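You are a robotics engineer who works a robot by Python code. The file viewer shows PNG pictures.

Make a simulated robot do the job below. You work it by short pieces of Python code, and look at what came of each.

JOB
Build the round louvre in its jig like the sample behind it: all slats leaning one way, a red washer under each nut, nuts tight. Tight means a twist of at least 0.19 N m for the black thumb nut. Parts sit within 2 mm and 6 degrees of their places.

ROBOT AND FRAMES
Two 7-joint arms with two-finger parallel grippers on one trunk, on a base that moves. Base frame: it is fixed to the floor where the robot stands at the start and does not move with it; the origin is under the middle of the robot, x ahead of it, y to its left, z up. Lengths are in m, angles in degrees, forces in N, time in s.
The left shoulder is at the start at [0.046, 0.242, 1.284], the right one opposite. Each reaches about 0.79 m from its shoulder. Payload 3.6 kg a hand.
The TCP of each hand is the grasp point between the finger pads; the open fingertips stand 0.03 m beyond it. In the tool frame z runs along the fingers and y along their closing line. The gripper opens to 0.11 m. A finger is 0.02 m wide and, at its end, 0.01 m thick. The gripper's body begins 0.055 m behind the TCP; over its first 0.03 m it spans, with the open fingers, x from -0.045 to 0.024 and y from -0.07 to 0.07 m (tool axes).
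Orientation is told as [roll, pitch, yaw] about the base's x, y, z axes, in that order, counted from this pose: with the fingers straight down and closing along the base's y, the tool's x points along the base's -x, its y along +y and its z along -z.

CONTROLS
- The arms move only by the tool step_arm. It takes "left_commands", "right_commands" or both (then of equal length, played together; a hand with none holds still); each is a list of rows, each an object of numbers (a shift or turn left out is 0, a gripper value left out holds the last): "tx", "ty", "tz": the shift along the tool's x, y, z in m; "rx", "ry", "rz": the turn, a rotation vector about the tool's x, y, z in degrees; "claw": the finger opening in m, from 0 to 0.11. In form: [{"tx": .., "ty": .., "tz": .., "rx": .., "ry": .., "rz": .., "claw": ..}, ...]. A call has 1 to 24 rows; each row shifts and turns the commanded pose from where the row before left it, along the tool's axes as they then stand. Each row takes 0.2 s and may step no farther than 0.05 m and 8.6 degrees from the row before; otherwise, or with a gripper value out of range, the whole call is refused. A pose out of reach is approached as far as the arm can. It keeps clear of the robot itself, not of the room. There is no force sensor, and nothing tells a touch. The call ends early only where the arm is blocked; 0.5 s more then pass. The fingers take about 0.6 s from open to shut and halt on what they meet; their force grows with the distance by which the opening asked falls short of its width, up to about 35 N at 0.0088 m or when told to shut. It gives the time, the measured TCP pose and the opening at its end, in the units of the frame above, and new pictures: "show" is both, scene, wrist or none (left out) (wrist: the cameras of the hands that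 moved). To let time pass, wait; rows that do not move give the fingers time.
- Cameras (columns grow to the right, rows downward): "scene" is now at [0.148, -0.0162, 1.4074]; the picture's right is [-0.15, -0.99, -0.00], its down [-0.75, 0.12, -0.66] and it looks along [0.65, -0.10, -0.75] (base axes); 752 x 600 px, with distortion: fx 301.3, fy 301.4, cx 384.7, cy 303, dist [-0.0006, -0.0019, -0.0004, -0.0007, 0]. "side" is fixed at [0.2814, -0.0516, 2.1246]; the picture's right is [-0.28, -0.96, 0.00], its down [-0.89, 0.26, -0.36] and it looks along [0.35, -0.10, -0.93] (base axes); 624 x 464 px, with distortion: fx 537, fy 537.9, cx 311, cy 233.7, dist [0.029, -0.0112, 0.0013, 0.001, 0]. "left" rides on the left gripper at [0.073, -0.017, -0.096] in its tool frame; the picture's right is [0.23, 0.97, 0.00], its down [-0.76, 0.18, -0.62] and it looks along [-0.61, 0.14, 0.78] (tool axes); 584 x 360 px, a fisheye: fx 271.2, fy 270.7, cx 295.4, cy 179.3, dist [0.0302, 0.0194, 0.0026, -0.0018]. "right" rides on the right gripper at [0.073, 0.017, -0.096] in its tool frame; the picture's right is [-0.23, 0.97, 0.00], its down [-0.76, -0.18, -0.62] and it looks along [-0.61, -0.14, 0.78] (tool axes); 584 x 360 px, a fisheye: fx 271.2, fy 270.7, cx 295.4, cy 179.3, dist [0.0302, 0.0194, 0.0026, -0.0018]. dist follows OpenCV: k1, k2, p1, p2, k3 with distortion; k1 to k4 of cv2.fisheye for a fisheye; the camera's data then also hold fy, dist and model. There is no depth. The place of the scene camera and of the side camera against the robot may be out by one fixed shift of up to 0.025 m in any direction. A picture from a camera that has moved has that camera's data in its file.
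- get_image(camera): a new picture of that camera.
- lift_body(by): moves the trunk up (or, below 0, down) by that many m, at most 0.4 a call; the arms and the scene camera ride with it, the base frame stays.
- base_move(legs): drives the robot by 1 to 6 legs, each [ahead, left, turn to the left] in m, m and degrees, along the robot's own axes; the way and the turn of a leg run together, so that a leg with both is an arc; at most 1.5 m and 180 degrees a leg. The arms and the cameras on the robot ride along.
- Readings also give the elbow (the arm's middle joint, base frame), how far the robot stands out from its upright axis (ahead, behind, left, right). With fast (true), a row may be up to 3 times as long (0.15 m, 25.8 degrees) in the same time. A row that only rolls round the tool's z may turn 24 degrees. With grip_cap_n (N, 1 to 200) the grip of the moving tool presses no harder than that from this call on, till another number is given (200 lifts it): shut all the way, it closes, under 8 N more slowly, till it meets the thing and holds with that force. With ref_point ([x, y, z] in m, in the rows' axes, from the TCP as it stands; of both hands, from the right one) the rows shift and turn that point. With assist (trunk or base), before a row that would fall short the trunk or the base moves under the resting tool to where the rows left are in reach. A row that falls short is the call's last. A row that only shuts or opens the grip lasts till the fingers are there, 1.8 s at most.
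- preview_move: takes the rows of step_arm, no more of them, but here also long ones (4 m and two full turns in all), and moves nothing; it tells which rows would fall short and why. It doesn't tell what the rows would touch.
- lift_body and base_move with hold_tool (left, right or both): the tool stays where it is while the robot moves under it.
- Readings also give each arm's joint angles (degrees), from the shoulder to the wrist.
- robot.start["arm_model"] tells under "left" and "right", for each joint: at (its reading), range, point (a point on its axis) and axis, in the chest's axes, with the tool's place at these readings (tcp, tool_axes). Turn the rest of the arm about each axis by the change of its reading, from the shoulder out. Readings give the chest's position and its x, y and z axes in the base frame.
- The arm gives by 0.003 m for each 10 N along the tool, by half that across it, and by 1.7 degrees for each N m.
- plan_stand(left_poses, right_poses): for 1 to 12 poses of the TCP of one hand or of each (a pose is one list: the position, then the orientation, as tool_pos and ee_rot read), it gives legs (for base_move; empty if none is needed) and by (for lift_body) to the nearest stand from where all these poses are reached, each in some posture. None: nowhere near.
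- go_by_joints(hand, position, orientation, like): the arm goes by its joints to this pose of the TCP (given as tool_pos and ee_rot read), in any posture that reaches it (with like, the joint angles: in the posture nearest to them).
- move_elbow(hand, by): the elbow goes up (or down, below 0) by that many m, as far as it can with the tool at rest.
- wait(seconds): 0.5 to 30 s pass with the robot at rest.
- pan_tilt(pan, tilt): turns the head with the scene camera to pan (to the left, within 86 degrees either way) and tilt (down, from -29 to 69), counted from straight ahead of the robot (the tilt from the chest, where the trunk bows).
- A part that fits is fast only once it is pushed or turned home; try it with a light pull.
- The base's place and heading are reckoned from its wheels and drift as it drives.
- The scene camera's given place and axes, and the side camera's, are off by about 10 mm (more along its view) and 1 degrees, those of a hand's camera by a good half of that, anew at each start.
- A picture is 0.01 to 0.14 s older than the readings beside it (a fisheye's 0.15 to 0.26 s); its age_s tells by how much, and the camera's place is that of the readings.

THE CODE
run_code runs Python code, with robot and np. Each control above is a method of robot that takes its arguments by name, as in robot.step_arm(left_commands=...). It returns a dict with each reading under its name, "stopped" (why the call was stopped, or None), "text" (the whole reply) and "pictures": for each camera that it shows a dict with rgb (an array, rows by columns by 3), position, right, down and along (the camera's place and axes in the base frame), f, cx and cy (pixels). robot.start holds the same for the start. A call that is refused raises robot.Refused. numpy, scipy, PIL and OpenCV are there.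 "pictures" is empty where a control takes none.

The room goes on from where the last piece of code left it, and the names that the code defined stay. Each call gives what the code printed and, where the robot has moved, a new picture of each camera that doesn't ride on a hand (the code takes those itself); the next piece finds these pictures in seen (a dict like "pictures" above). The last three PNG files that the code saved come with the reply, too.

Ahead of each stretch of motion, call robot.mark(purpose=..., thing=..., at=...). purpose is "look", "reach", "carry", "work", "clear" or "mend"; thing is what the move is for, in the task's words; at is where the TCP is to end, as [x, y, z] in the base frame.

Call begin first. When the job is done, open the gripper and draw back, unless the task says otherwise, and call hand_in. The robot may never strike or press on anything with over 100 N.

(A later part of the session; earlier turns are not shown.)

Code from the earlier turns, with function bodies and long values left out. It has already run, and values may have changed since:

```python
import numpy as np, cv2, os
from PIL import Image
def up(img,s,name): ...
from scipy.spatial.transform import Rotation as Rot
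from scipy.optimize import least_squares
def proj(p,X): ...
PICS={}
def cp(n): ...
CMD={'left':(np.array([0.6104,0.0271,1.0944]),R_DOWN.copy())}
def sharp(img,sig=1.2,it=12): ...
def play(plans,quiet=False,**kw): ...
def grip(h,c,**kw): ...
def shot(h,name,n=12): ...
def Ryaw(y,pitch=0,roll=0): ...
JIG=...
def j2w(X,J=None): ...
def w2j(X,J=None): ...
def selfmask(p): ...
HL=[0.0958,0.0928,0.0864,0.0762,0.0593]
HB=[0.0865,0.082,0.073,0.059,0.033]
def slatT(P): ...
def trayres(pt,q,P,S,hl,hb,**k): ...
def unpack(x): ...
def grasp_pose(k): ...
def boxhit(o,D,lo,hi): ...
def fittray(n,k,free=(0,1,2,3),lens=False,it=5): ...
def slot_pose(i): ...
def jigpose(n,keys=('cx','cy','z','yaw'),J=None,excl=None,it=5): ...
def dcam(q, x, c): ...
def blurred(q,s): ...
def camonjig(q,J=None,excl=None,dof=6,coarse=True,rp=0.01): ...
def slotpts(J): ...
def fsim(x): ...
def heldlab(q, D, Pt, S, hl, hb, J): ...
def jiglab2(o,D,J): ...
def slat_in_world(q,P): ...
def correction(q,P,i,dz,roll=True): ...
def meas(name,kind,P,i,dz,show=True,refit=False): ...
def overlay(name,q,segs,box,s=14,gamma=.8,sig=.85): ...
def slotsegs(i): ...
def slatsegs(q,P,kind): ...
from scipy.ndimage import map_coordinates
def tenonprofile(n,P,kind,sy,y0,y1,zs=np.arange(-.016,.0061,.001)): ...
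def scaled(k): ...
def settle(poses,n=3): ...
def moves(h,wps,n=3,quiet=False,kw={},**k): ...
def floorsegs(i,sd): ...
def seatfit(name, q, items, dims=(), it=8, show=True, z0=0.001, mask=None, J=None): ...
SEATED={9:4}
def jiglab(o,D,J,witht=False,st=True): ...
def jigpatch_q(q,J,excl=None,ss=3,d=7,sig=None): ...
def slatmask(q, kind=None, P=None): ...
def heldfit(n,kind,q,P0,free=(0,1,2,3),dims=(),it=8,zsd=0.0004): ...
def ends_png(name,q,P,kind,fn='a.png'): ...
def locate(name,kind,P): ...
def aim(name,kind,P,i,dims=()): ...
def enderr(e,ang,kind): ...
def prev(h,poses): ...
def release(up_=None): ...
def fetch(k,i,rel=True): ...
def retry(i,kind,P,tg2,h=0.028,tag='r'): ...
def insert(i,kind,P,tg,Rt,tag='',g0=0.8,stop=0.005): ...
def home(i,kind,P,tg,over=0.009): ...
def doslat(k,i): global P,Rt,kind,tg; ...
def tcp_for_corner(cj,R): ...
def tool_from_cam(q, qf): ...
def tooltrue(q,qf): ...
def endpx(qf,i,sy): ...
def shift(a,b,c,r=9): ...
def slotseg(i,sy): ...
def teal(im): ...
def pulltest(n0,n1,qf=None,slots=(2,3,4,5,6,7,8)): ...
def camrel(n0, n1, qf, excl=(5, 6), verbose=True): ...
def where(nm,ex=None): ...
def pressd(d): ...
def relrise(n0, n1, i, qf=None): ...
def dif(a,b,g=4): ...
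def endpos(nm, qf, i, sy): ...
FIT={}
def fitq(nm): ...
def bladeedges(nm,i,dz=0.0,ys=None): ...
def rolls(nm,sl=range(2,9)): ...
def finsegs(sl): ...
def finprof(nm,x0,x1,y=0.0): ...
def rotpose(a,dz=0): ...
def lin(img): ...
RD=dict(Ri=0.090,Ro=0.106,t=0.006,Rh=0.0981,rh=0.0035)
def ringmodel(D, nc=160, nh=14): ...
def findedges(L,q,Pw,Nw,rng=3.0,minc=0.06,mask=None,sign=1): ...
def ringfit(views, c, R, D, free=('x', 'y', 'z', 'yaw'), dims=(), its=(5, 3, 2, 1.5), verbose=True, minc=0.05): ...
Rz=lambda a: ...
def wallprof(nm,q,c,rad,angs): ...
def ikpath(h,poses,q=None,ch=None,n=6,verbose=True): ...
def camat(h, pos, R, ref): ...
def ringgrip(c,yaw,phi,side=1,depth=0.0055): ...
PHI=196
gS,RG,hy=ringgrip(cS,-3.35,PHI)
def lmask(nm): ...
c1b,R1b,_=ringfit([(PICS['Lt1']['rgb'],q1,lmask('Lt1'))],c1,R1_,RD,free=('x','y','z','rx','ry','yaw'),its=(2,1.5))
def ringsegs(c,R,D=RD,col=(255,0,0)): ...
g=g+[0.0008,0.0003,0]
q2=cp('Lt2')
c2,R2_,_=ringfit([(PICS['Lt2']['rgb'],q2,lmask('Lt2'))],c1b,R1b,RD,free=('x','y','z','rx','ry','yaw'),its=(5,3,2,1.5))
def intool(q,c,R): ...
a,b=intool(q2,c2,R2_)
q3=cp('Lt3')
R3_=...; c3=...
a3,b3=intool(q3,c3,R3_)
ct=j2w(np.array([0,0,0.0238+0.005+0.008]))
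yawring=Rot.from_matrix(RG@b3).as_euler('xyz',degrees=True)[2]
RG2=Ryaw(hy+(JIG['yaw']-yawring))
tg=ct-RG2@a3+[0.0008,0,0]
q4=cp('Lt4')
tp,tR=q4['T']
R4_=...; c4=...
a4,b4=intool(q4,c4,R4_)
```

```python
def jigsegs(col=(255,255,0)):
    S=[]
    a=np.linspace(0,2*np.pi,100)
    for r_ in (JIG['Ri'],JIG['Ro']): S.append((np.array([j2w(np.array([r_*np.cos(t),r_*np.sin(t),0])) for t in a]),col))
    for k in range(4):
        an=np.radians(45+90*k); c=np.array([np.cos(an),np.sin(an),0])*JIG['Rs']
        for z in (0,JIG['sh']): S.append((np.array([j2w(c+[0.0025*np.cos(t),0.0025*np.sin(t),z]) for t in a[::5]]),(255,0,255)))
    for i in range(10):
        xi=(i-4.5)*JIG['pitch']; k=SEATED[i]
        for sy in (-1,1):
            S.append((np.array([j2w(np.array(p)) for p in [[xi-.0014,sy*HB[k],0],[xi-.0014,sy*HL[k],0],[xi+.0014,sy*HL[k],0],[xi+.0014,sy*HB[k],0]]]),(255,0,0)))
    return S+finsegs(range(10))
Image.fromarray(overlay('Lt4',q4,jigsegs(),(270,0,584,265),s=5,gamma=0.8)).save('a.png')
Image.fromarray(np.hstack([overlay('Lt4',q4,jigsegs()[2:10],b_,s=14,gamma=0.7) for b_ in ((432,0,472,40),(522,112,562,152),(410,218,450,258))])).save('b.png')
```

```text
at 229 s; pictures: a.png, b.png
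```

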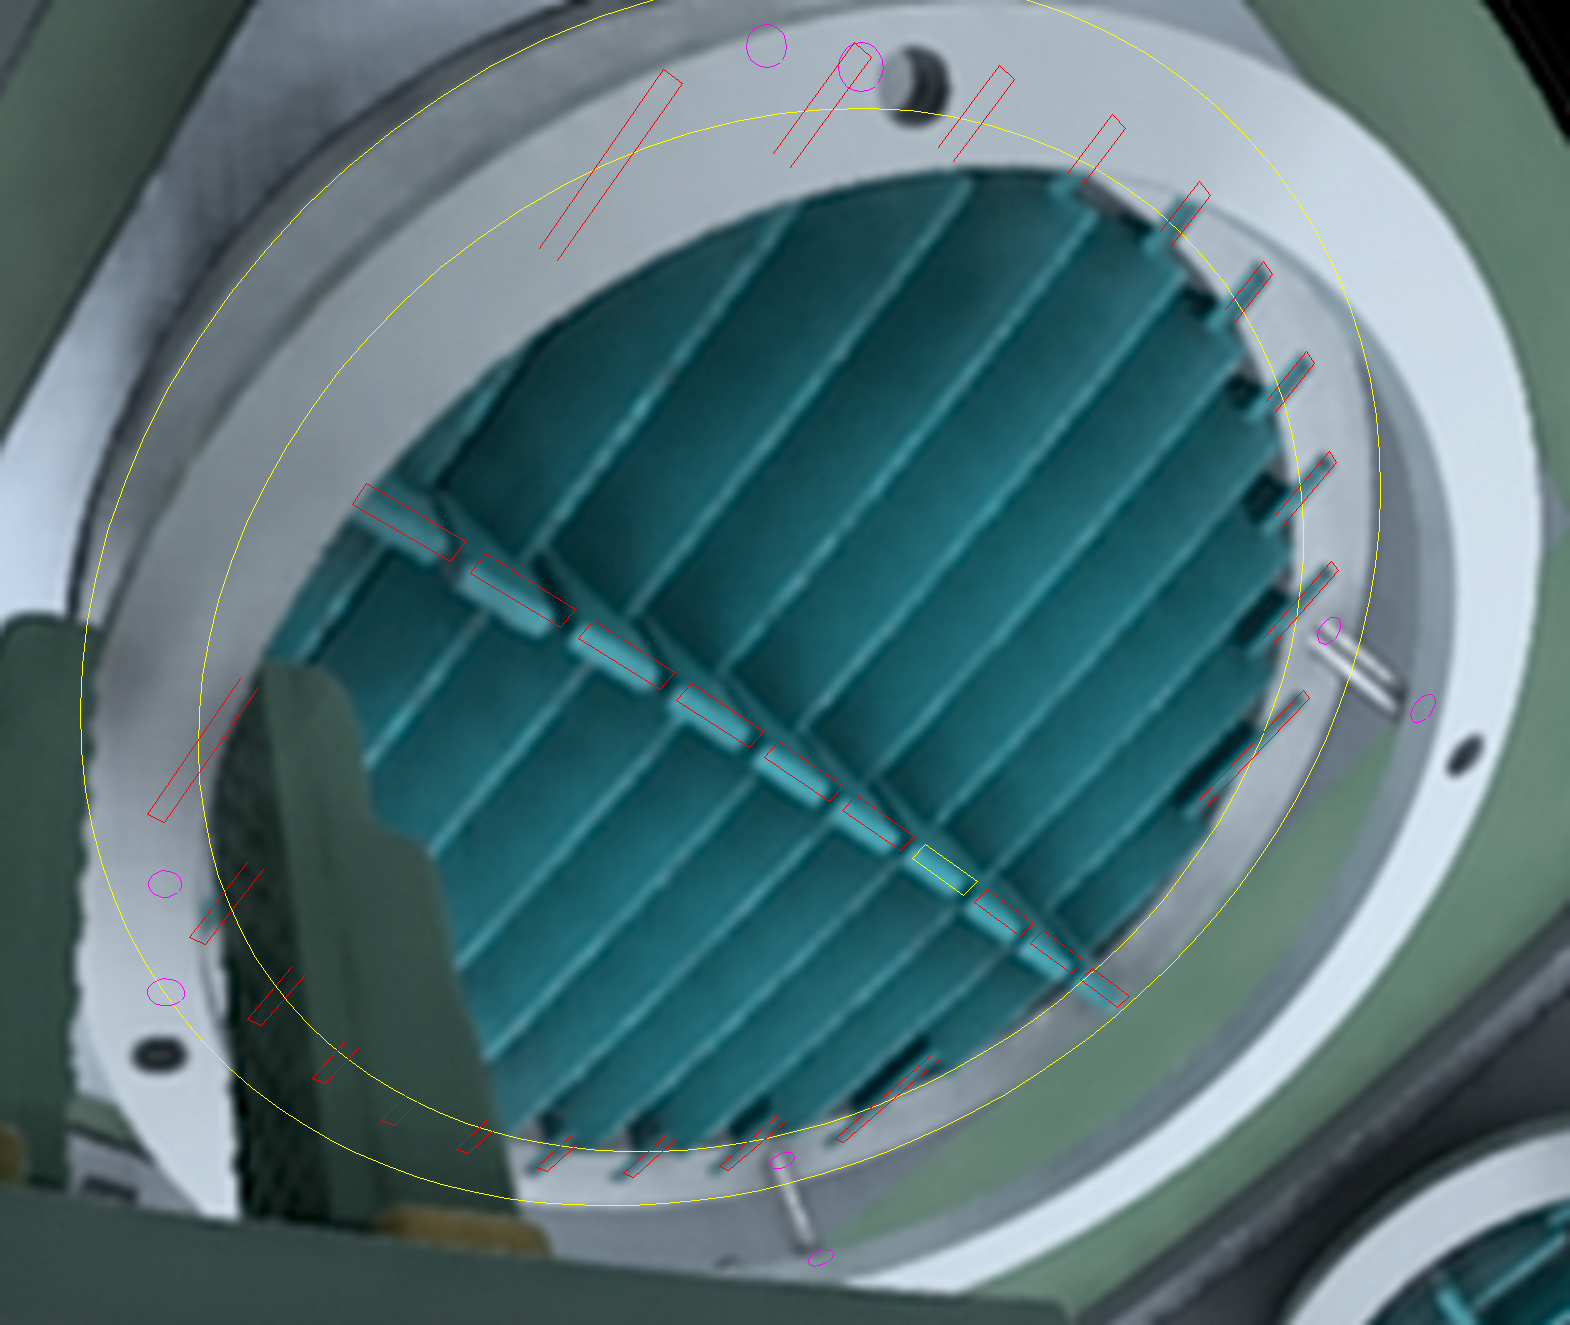

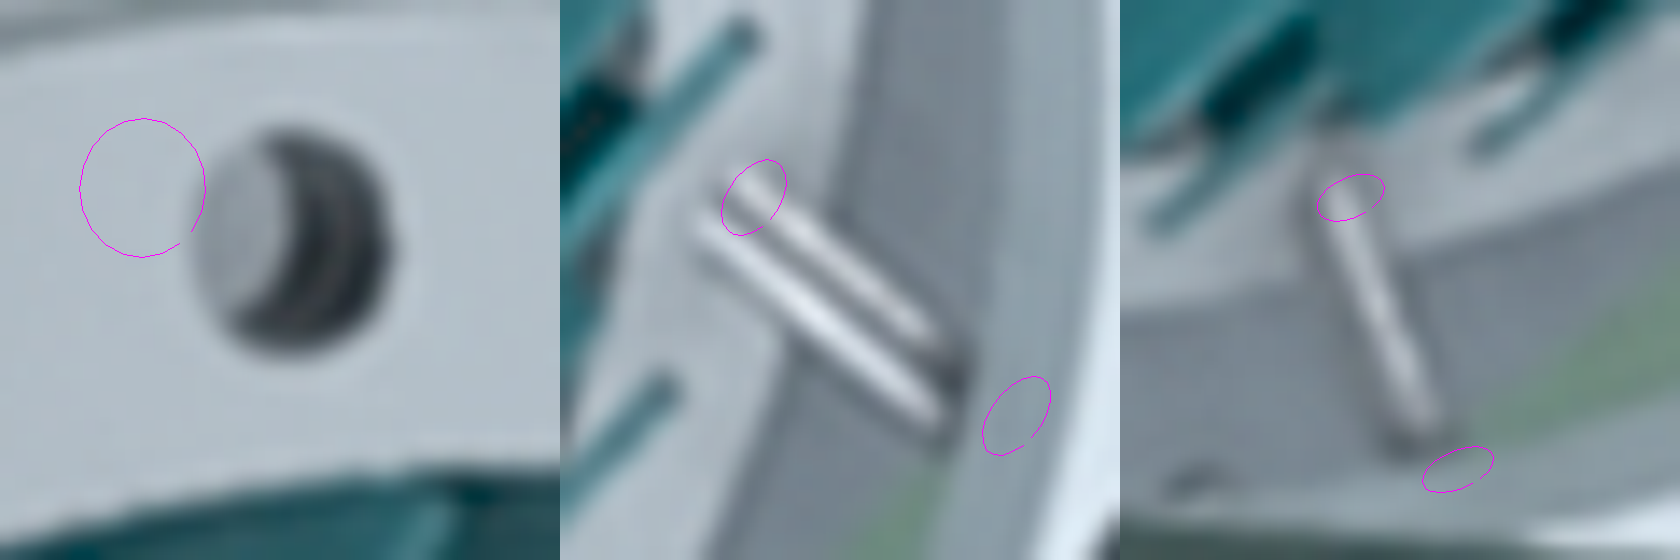

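```python
def ringmask(q,c,R,D=RD,grow=0.0012,shape=(360,584)):
    m=np.zeros(shape,np.uint8); a=np.linspace(0,2*np.pi,121)
    for t0,t1 in zip(a[:-1],a[1:]):
        P=np.array([[r_*np.cos(t),r_*np.sin(t),z] for t in (t0,t1) for r_ in (D['Ri']-grow,D['Ro']+grow) for z in (grow/2,-D['t']-grow/2)])@R.T+c
        u=proj(q,P)
        if np.abs(u).max()<2000: cv2.fillConvexPoly(m,cv2.convexHull(np.round(u*8).astype(np.int32)),1,shift=3)
    return m>0
def ridge(L,q,Pw,Tw,rng=2.5,mask=None,minc=3):
    u=proj(q,Pw); tt=proj(q,Pw+Tw*1e-4)-u; tt/=np.linalg.norm(tt,axis=1)[:,None]; n=np.c_[-tt[:,1],tt[:,0]]
    s=np.arange(-rng-2.5,rng+2.51,0.25); X=u[:,None,:]+s[None,:,None]*n[:,None,:]
    V=map_coordinates(L,[X[...,1],X[...,0]],order=3,mode='nearest')
    from scipy.ndimage import gaussian_filter1d
    g=-gaussian_filter1d(V,4,axis=1,order=2,mode='nearest')*16
    k=np.argmax(np.where(np.abs(s)<=rng,g,-1e9),1); gm=g[np.arange(len(u)),k]
    w=np.clip(g-0.4*gm[:,None],0,None)*(np.abs(s[None]-s[k][:,None])<=1.5); off=(w@s)/np.maximum(w.sum(1),1e-9)
    H,W=L.shape; ok=(gm>minc)&(np.abs(s[k])<rng-0.01)&(u[:,0]>4)&(u[:,0]<W-5)&(u[:,1]>4)&(u[:,1]<H-5)
    if mask is not None:
        ui=np.clip(np.round(u).astype(int),0,[W-1,H-1]); ok&=~mask[ui[:,1],ui[:,0]]
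    return u+off[:,None]*n,n,ok
LD=dict(Ri=0.0900,Ro=0.1060,bx=0.0040)
def lowfit(nm,q,mask,c=None,R=None,dims=(),tiltprior=None,its=(3.5,2.5,1.5,1.5),draw=None):
    img=PICS[nm]['rgb']; L=lin(img).mean(2); Tl=teal(img)[...,0]; Gn=np.asarray(img,float)[...,1]
    c=j2w(np.zeros(3)) if c is None else c; R=Rz(JIG['yaw']) if R is None else R; D=dict(LD)
    a=np.linspace(0,2*np.pi,240,endpoint=False); e=np.c_[np.cos(a),np.sin(a),0*a]
    xs=(np.arange(10)-4.5)*JIG['pitch']
    def model(D):
        Pi=e*D['Ri']; keep=(np.abs(Pi[:,0][:,None]-xs[None]-0.001).min(1)>0.0055)&(np.abs(Pi[:,1])>0.008)
        Pi=Pi[keep]; Po=e*D['Ro']; ko=(np.abs(Po[:,0])>0.012)&(np.abs(np.abs(Po[:,0])-np.abs(Po[:,1]))>0.014)
        Pt=np.array([[xs[i],sy*y,0] for i in range(10) for sy in (-1,1) for y in np.linspace(np.sqrt(0.09**2-xs[i]**2)+0.0035,HL[SEATED[i]]-0.002,3)])
        Pb=np.array([[xs[i]+D['bx'],sy*y,0.0014] for i in range(10) for sy in (-1,1) for y in np.linspace(0.016,HB[SEATED[i]]-0.005,8)])
        return [Pi,Po[ko],Pt,Pb],[e[keep],-e[ko]]
    for rng in its:
        Ps,Ns=model(D); Y=np.tile(R[:,1],(999,1))
        tm=cv2.dilate((Tl>25).astype(np.uint8),np.ones((3,3),np.uint8))>0
        E=[findedges(L,q,Ps[0]@R.T+c,Ns[0]@R.T,rng,0.03,mask),findedges(L,q,Ps[1]@R.T+c,Ns[1]@R.T,rng,0.015,mask|tm),
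           ridge(Tl,q,Ps[2]@R.T+c,Y[:len(Ps[2])],rng,mask,2),ridge(Gn,q,Ps[3]@R.T+c,Y[:len(Ps[3])],rng,mask,2)]
        def unpack(v):
            D2=dict(D)
            for j,k in enumerate(dims): D2[k]=D[k]+v[6+j]*1e-3
            return c+v[:3]*1e-3,Rot.from_rotvec(v[3:6]*1e-3).as_matrix()@R,D2
        def f(v,split=False):
            c2,R2_,D2=unpack(v); P2=model(D2)[0] if dims else Ps
            if [len(p) for p in P2]!=[len(p) for p in Ps]: P2=[Ps[0]*D2['Ri']/D['Ri'],Ps[1]*D2['Ro']/D['Ro'],Ps[2],P2[3]]
            r=[((proj(q,P[ok]@R2_.T+c2)-uo[ok])*n[ok]).sum(1)*w if ok.any() else np.zeros(0) for P,(uo,n,ok),w in zip(P2,E,(1,1,1,0.6))]
            if split: return r
            if tiltprior is not None: r.append((Rot.from_matrix(R2_).as_euler('xyz',degrees=True)[:2]-tiltprior)*3)
            return np.concatenate(r)
        r=least_squares(f,np.zeros(6+len(dims))+1e-3,loss='cauchy',f_scale=0.3)
        sp=f(r.x,True); c,R,D=unpack(r.x)
    print(nm,'n',[len(x) for x in sp],'med',[round(float(np.median(np.abs(x))),2) if len(x) else None for x in sp],'c(jig mm)',np.round(w2j(c)*1000,2),'rpy',np.round(Rot.from_matrix(R).as_euler('xyz',degrees=True),2),{k:round(D[k]*1000,2) for k in dims})
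    if draw:
        im=np.ascontiguousarray(overlay(nm,q,[],(0,0,584,360),s=3))
        for (uo,n,ok),col in zip(E,((255,0,0),(255,255,0),(255,0,255),(0,0,255))):
            for p in uo[ok]: cv2.circle(im,(int((p[0]+.5)*3),int((p[1]+.5)*3)),2,col,-1)
        Image.fromarray(im).save(draw)
    return c,R,D
for nm in ('r6u','r6a','r5f'):
    lowfit(nm,FIT[nm],selfmask(PICS[nm]),dims=('Ri','Ro','bx'))
m4=lmask('Lt4')|ringmask(q4,c4,R4_)
cl,Rl,Dl=lowfit('Lt4',q4,m4,c=j2w(np.array([-0.001,-0.0005,0])),dims=('bx',),tiltprior=np.array([0.14,0.2]),draw='a.png')
```

```text
r6u n [42, 62, 47, 91] med [0.09, 0.1, 0.1, 0.12] c(jig mm) [ 0.16 -0.06  0.48] rpy [ 0.16  0.31 -3.5 ] {'Ri': np.float64(89.76), 'Ro': np.float64(105.45), 'bx': np.float64(3.62)}
r6a n [47, 72, 48, 105] med [0.08, 0.08, 0.22, 0.1] c(jig mm) [0.13 0.15 1.33] rpy [ 0.02  0.07 -3.33] {'Ri': np.float64(89.4), 'Ro': np.float64(105.03), 'bx': np.float64(3.74)}
r5f n [50, 67, 45, 102] med [0.06, 0.06, 0.24, 0.09] c(jig mm) [ 0.56 -0.09  1.62] rpy [ 0.39  0.54 -3.41] {'Ri': np.float64(89.18), 'Ro': np.float64(104.79), 'bx': np.float64(3.68)}
Lt4 n [51, 88, 22, 112] med [0.17, 0.12, 0.11, 0.18] c(jig mm) [-0.87 -1.83  0.07] rpy [ 0.22  0.14 -3.26] {'bx': np.float64(4.87)}
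at 229 s; pictures: a.png
```

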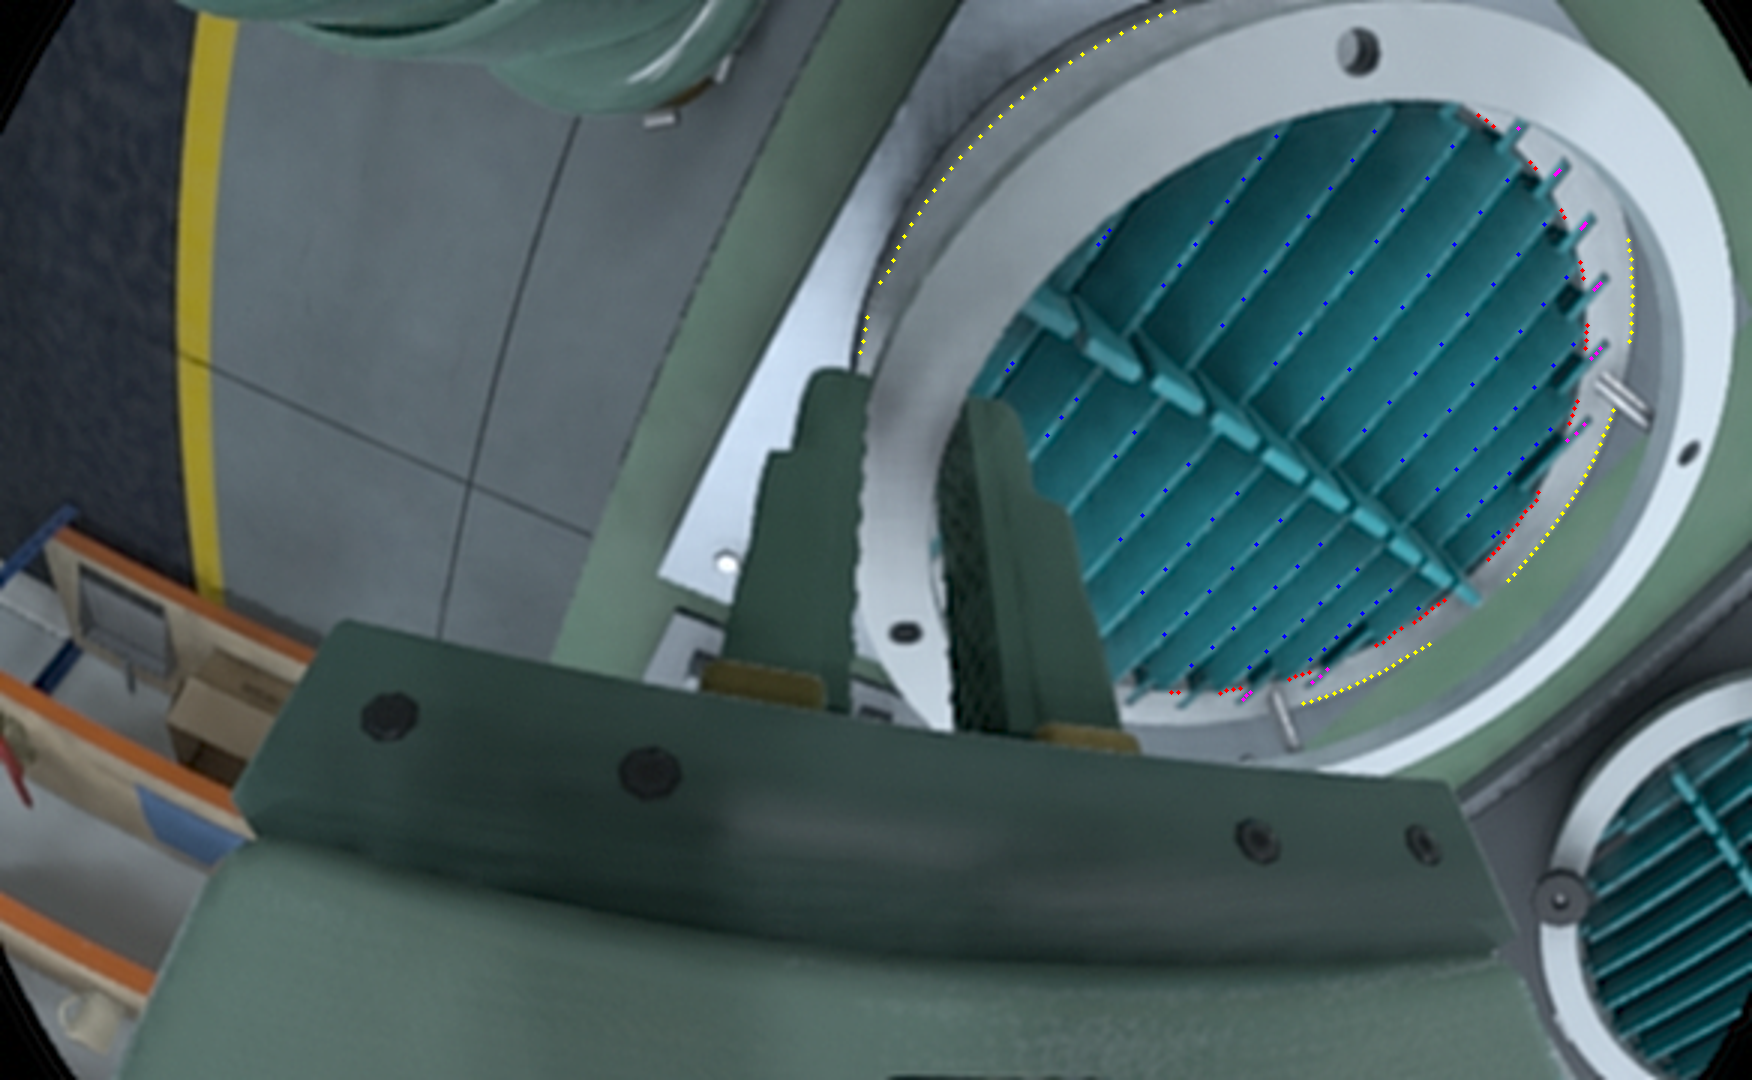

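```python
LD.update(Ri=0.0902,Ro=0.1058,bx=0.0048)
cl,Rl,Dl=lowfit('Lt4',q4,m4,c=cl,R=Rl,dims=('bx',),tiltprior=np.array([0.14,0.2]))
def studsegs(c,R,sr=0.003,zs=(0,0.0238)):
    S=[]; a=np.linspace(0,2*np.pi,30)
    for k in range(4):
        an=np.radians(45+90*k); p=np.array([np.cos(an),np.sin(an),0])*0.098
        for z in zs: S.append((np.array([p+[sr*np.cos(t),sr*np.sin(t),z] for t in a])@R.T+c,(255,0,255)))
    return S
def rel(cl,Rl,ct,Rt):
    d=Rl.T@(ct-cl); e=Rot.from_matrix(Rl.T@Rt).as_euler('xyz',degrees=True)
    print('top ring in lower ring frame',np.round(d*1000,2),np.round(e,2)); return d,e
rel(cl,Rl,c4,R4_)
Image.fromarray(np.hstack([overlay('Lt4',q4,studsegs(cl,Rl,zs=(0,0.012,0.022,0.024)),b_,s=14,gamma=0.7) for b_ in ((432,0,472,40),(522,112,562,152),(410,218,450,258))])).save('b.png')
ims=[]
for nm in ('r6a','r6u','r5f'):
    c_,R_,_=lowfit(nm,FIT[nm],selfmask(PICS[nm]),dims=('bx',))
    S=studsegs(c_,R_,zs=(0,0.022,0.024)); row=[]
    for k in (0,2):
        u=proj(FIT[nm],S[3*k+1][0]).mean(0)*0.5+proj(FIT[nm],S[3*k][0]).mean(0)*0.5; u=np.clip(u.astype(int),20,560)
        row.append(overlay(nm,FIT[nm],S,(u[0]-20,u[1]-20,u[0]+20,u[1]+20),s=12,gamma=0.8))
    ims.append(np.vstack(row))
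Image.fromarray(np.hstack(ims)).save('a.png')
```

```text
Lt4 n [50, 89, 22, 114] med [0.11, 0.08, 0.1, 0.17] c(jig mm) [-1.04 -1.92 -0.02] rpy [ 0.28 -0.03 -3.26] {'bx': np.float64(5.08)}
top ring in lower ring frame [ 0.81  1.13 35.32] [-0.17  0.3  -0.31]
r6a n [49, 72, 48, 98] med [0.16, 0.07, 0.13, 0.22] c(jig mm) [-0.05 -0.11 -0.03] rpy [ 0.16  0.19 -3.37] {'bx': np.float64(3.55)}
r6u n [44, 63, 47, 90] med [0.13, 0.09, 0.14, 0.15] c(jig mm) [ 0.08 -0.27 -0.08] rpy [ 0.31  0.38 -3.55] {'bx': np.float64(3.61)}
r5f n [51, 67, 45, 79] med [0.16, 0.07, 0.33, 0.18] c(jig mm) [ 0.49 -0.47  0.02] rpy [ 0.57  0.62 -3.42] {'bx': np.float64(3.26)}
at 229 s; pictures: b.png, a.png
```

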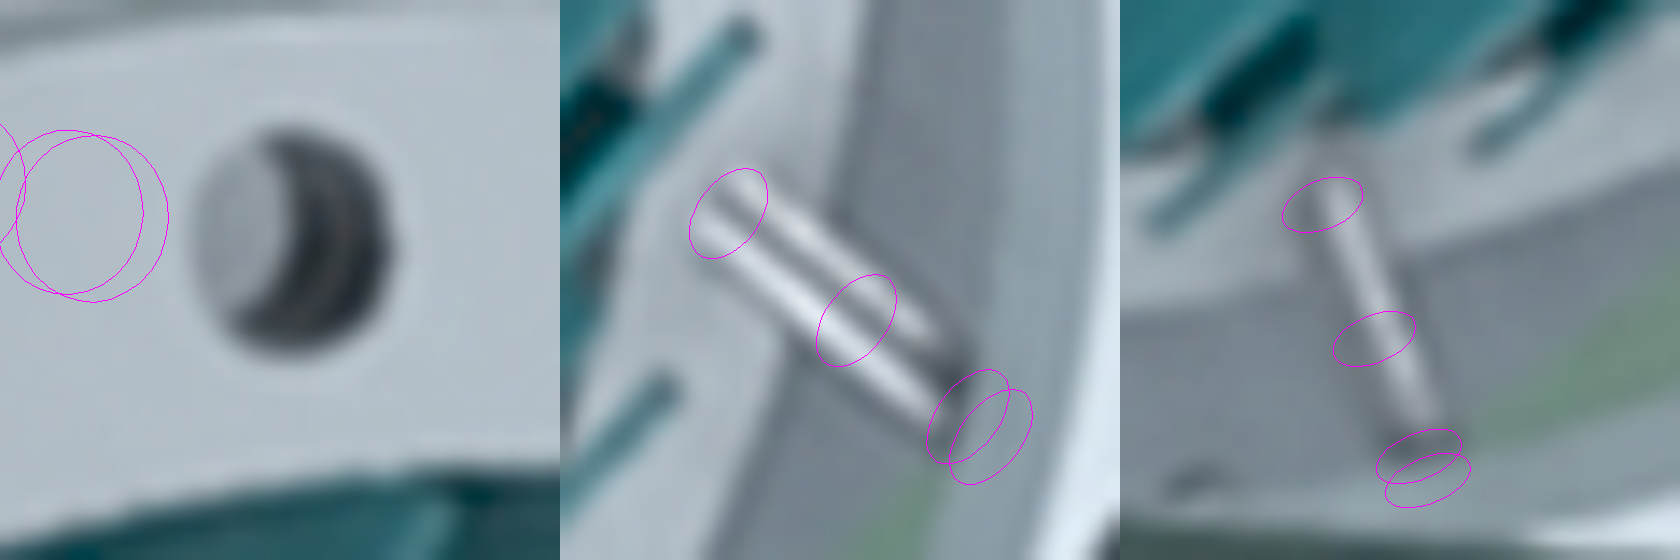

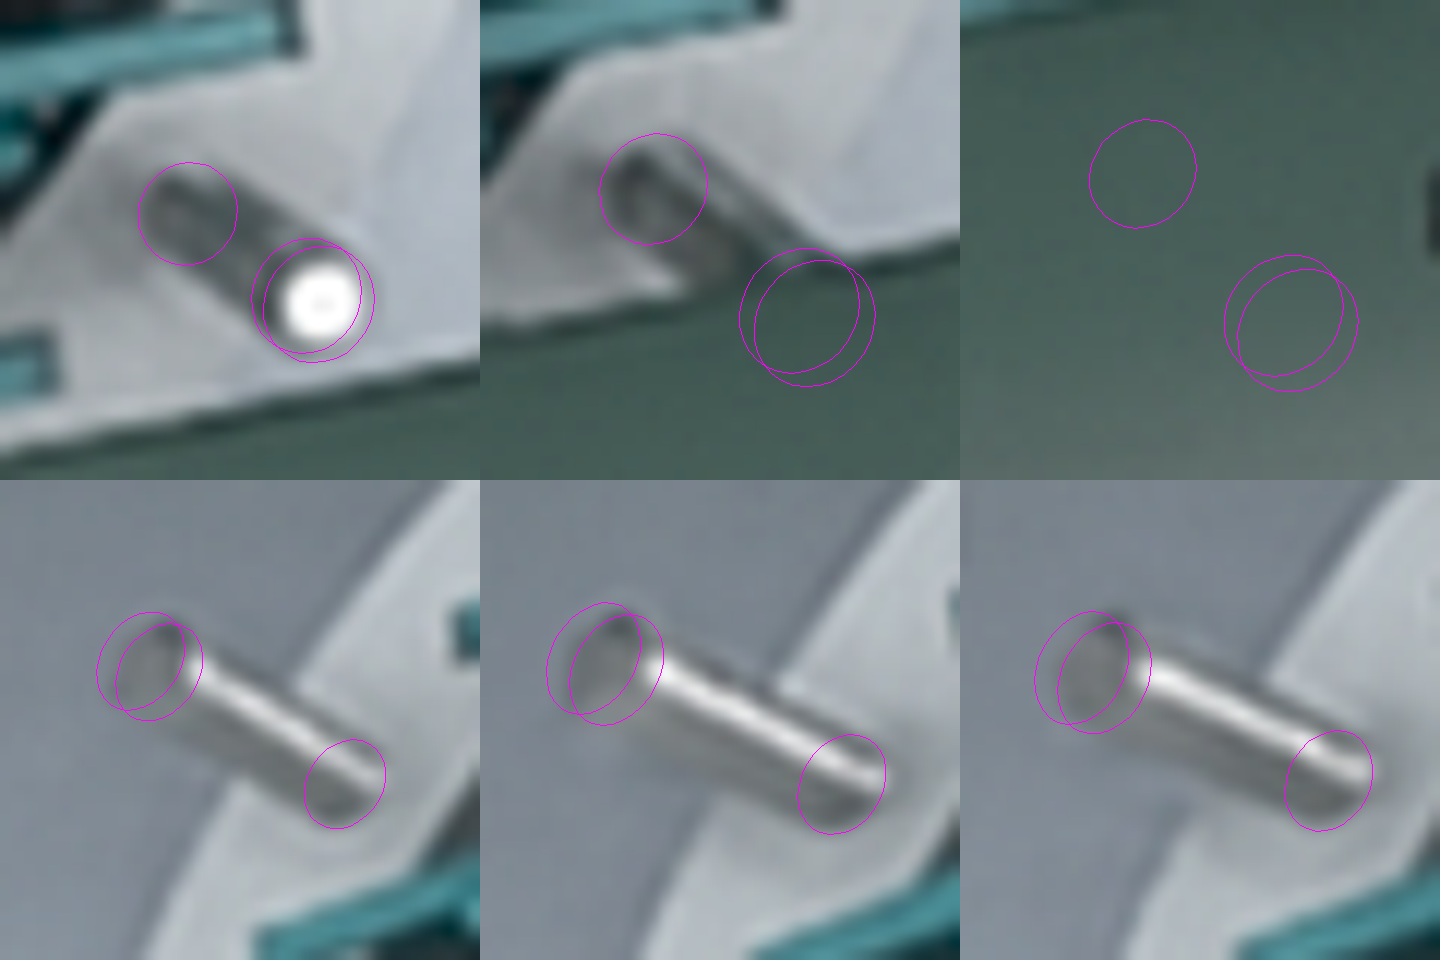

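```python
def ringaim(cl,Rl,ct,Rt,h,gain=0.9,q=None):
    d=Rl.T@(ct-cl); e=Rot.from_matrix(Rl.T@Rt).as_euler('xyz',degrees=True)
    p,R=CMD['left']; cc=p+R@a4      # ring centre in the commanded frame
    dR=Rz(-gain*e[2]); cn=cc+Rz(JIG['yaw'])@np.array([-gain*d[0],-gain*d[1],h-d[2]])
    return cn+dR@(p-cc), dR@R
def ringlook(nm,c0=None,R0=None):
    shot('left',nm); q=cp(nm); tp,tR=q['T']
    ct,Rt,_=ringfit([(PICS[nm]['rgb'],q,lmask(nm))],tp+tR@a4,tR@b4,RD,free=('x','y','z','rx','ry','yaw'),its=(3,2,1.5),verbose=False)
    aa,bb=intool(q,ct,Rt); print('in tool',np.round(aa*1000,2),np.round(np.degrees(bb[:2,2]),2))
    c_,R_,_=lowfit(nm,q,lmask(nm)|ringmask(q,ct,Rt),c=cl if c0 is None else c0,R=Rl if R0 is None else R0,dims=('bx',),tiltprior=np.array([0.2,0.1]),draw='a.png')
    rel(c_,R_,ct,Rt); return c_,R_,ct,Rt
p,R=ringaim(cl,Rl,c4,R4_,0.0332)
robot.mark(purpose='carry',thing='top ring',at=(p-[0,0,0.025]).tolist())
moves('left',[(p,R,0.0)],n=4)
o5=ringlook('Lt5')
```

```text
left t 230.5 cmd [ 0.5335 -0.0803  0.8838] [  0.     0.   -76.84] err mm [ 0.2 -0.1  0.1] deg [-0.07  0.29  0.04] open 0.0158 q [79.5, -2.2, -103.5, 93.8, 100.7, -94.2, 51.2]
in tool [-1.03 97.92 28.07] [-0.22  0.13]
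Lt5 n [50, 91, 22, 116] med [0.15, 0.13, 0.11, 0.15] c(jig mm) [-0.23 -2.09  0.06] rpy [ 0.32  0.   -3.29] {'bx': np.float64(5.13)}
top ring in lower ring frame [-0.19  0.89 33.44] [-0.2   0.51  0.18]
at 231 s; pictures: scene, side, a.png
```

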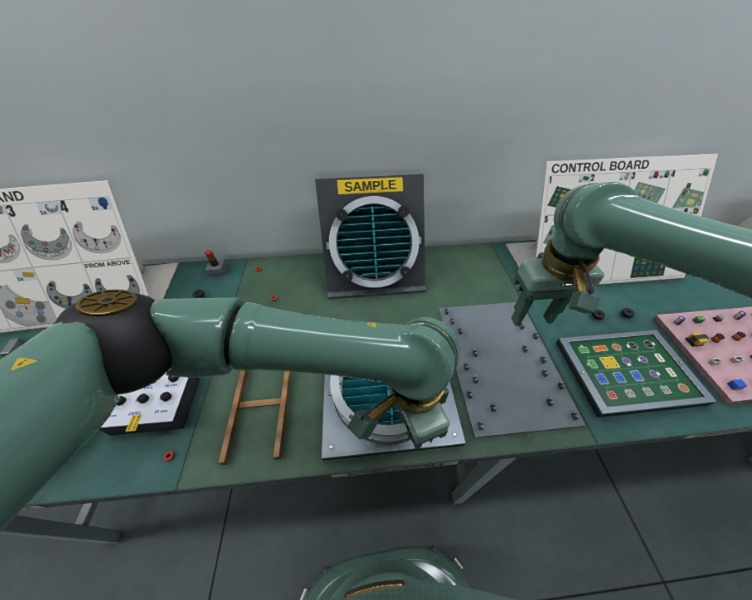

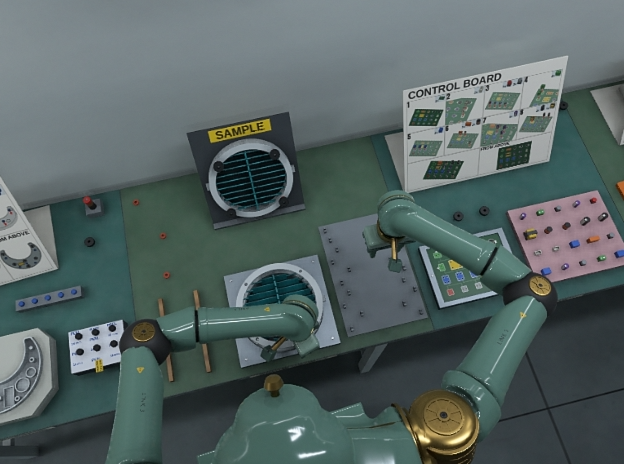

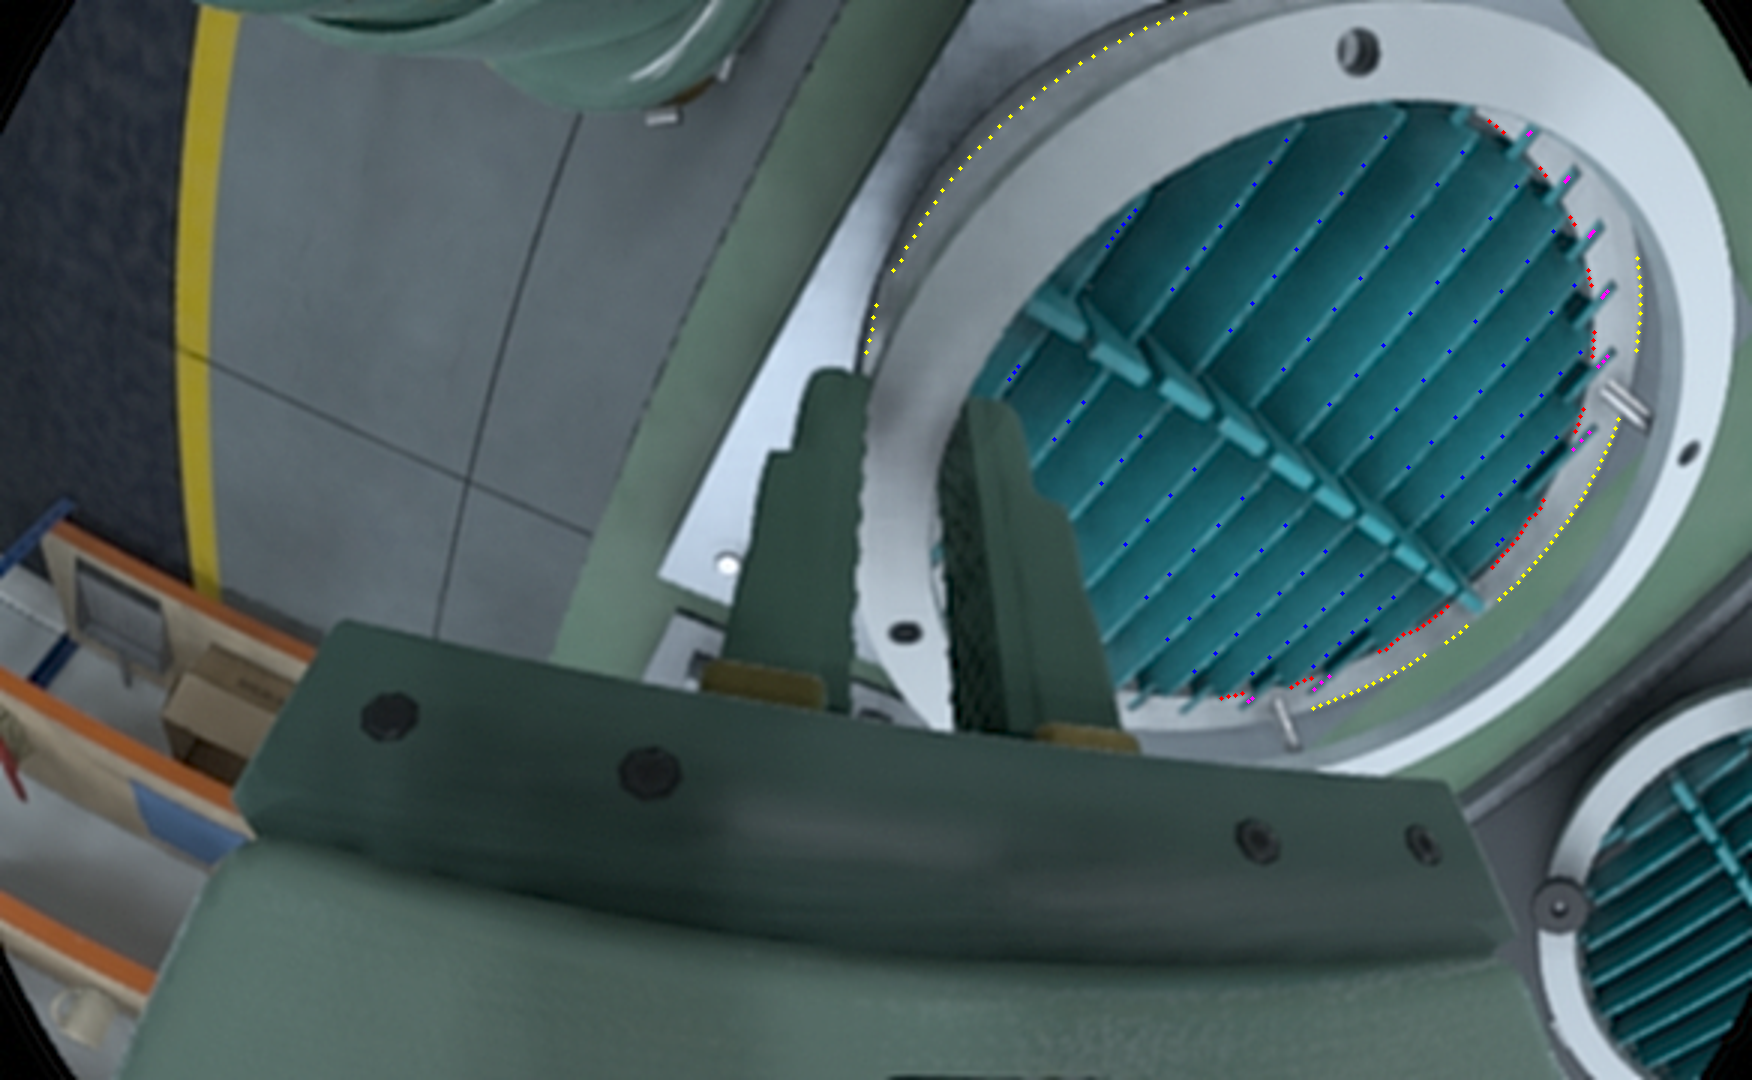

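```python
p,R=ringaim(*o5,0.0334,gain=0.7)
play({'left':[(p,R,0.0)]*2+[(p-[0,0,d],R,0.0) for d in (0.0015,0.003,0.0045,0.006)]+[(p-[0,0,0.006],R,0.0)]*3})
o6=ringlook('Lt6',o5[0],o5[1])
```

```text
left t 232.4 cmd [ 0.5335 -0.0807  0.8777] [  0.     0.   -76.97] err mm [-0.6  0.1 -0.1] deg [-0.07  0.29  0.17] open 0.0158 q [78.7, -2.4, -103.7, 92.9, 99.9, -93.8, 50.6]
in tool [-1.06 97.94 28.05] [-0.2   0.16]
Lt6 n [43, 60, 18, 117] med [0.15, 0.11, 0.15, 0.16] c(jig mm) [-0.34 -1.19  0.53] rpy [ 0.3   0.08 -3.15] {'bx': np.float64(5.15)}
top ring in lower ring frame [ 0.36  0.21 27.09] [-0.21  0.47  0.08]
at 232 s; pictures: scene, side, a.png
```

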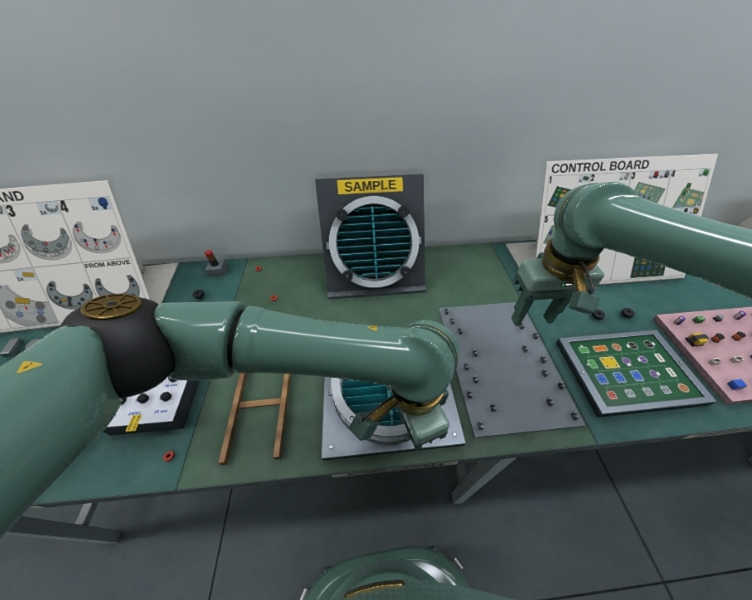

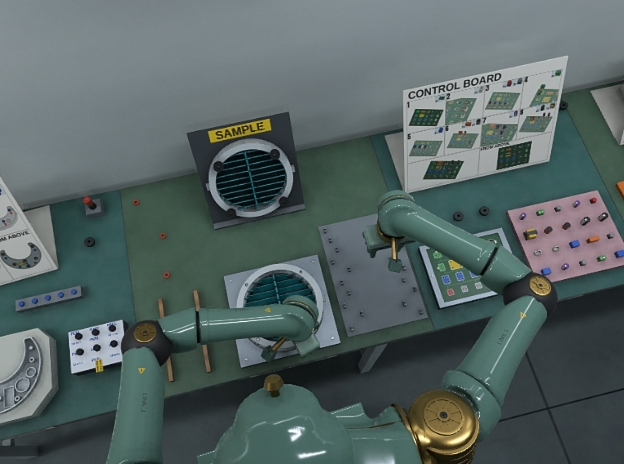

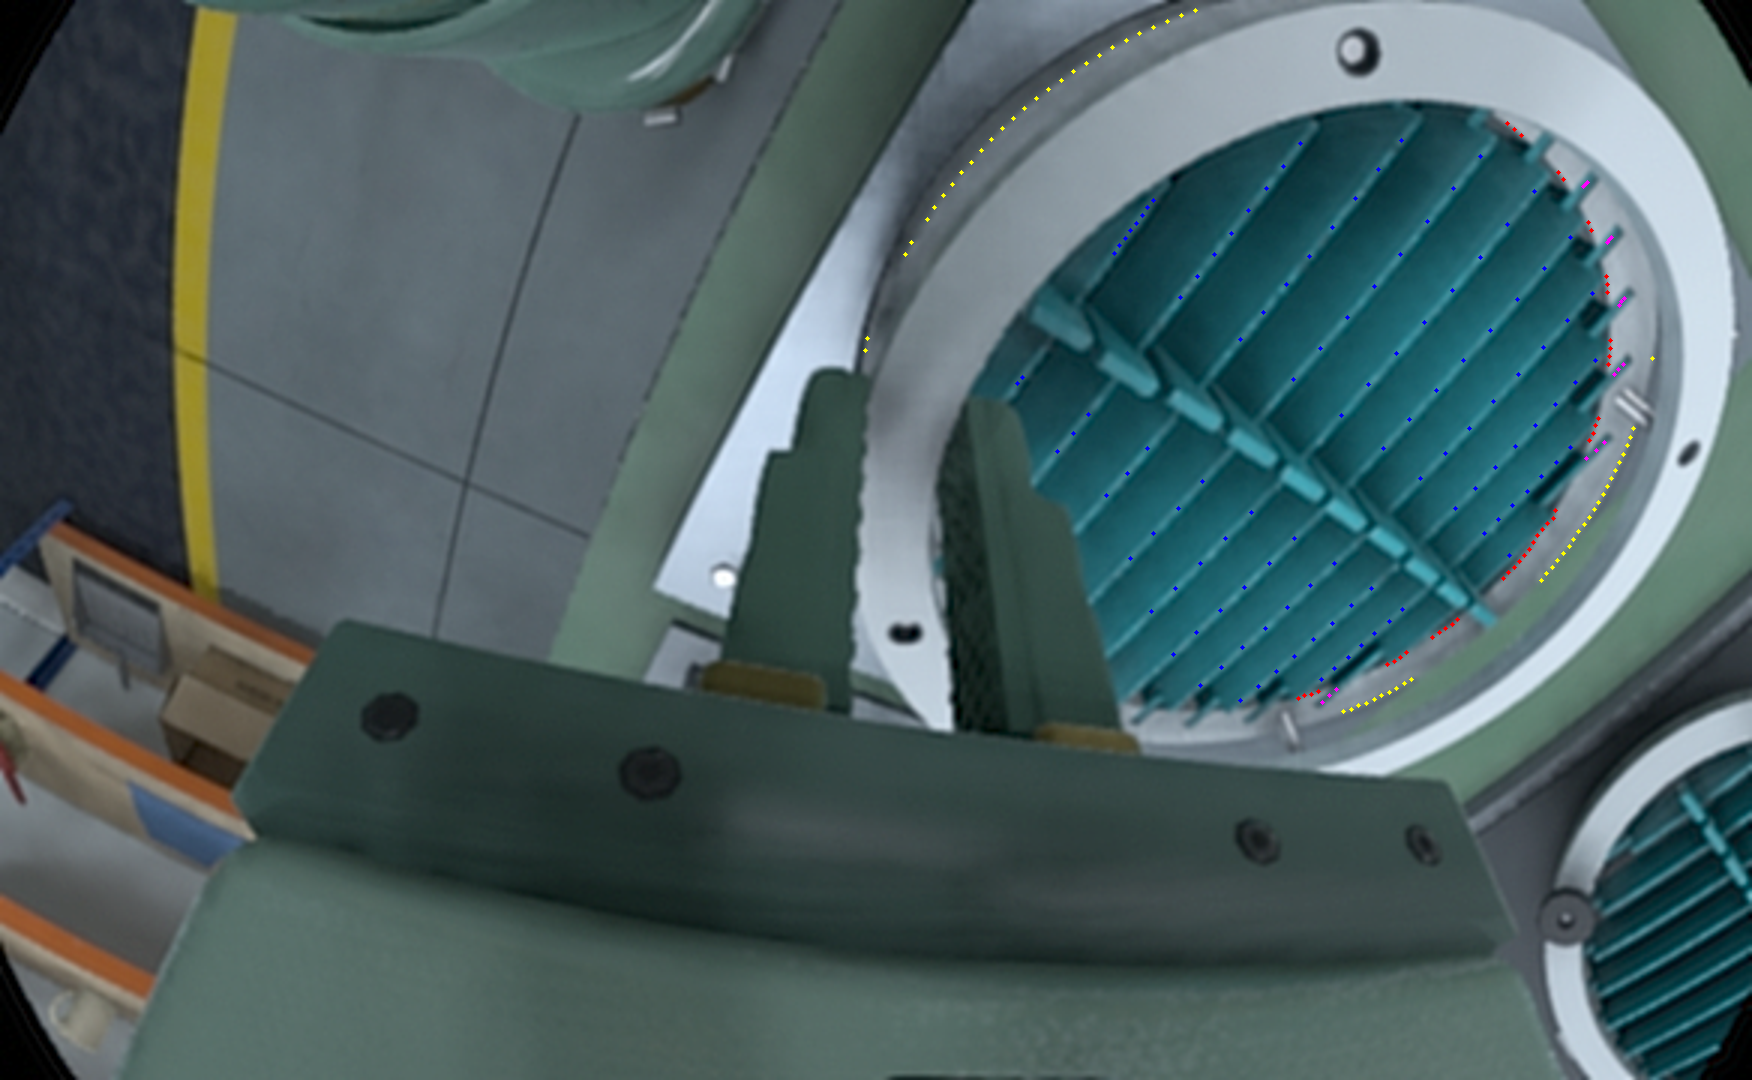

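```python
p,R=CMD['left']
pe=p+np.array([-0.0002,-0.0001,-0.0198])
robot.mark(purpose='carry',thing='top ring',at=pe.tolist())
moves('left',[(pe+[0,0,0.004],R,0.0,0.004),(pe,R,0.0,0.002)],n=3,vmax=0.004,blend=0.0005)
shot('left','Lt7'); q=cp('Lt7'); tp,tR=q['T']
ct,Rt,_=ringfit([(PICS['Lt7']['rgb'],q,lmask('Lt7'))],tp+tR@a4,tR@b4,RD,free=('x','y','z','rx','ry','yaw'),its=(3,2,1.5))
aa,bb=intool(q,ct,Rt); print('in tool',np.round(aa*1000,2),np.round(np.degrees(bb[:2,2]),2), w2j(ct)*1000)
shot('right','Rt7')
up(sharp(PICS['Lt7']['rgb'],1.2),2,'a.png')
Image.fromarray(np.hstack([overlay(n_,cp(n_),[],(420,0,584,130),s=5) for n_ in ('Rt1','Rt7')])).save('b.png')
```

```text
left t 234.5 cmd [ 0.5333 -0.0808  0.8579] [  0.     0.   -76.97] err mm [-0.4 -0.7  1.3] deg [-0.05  0.19  0.17] open 0.0158 q [76.3, -2.6, -104.8, 90.9, 97.1, -92.2, 49.1]
n [195] holes [[8, 11, 10, 0]] med 0.081 c [ 0.6286 -0.0595  0.8299] rpy [ 0.13  0.23 -2.95] {}
in tool [-1.08 98.08 28.32] [-0.22 -0.  ] [-0.3484 -1.5973  8.8339]
at 235 s; pictures: scene, side, a.png, b.png
```

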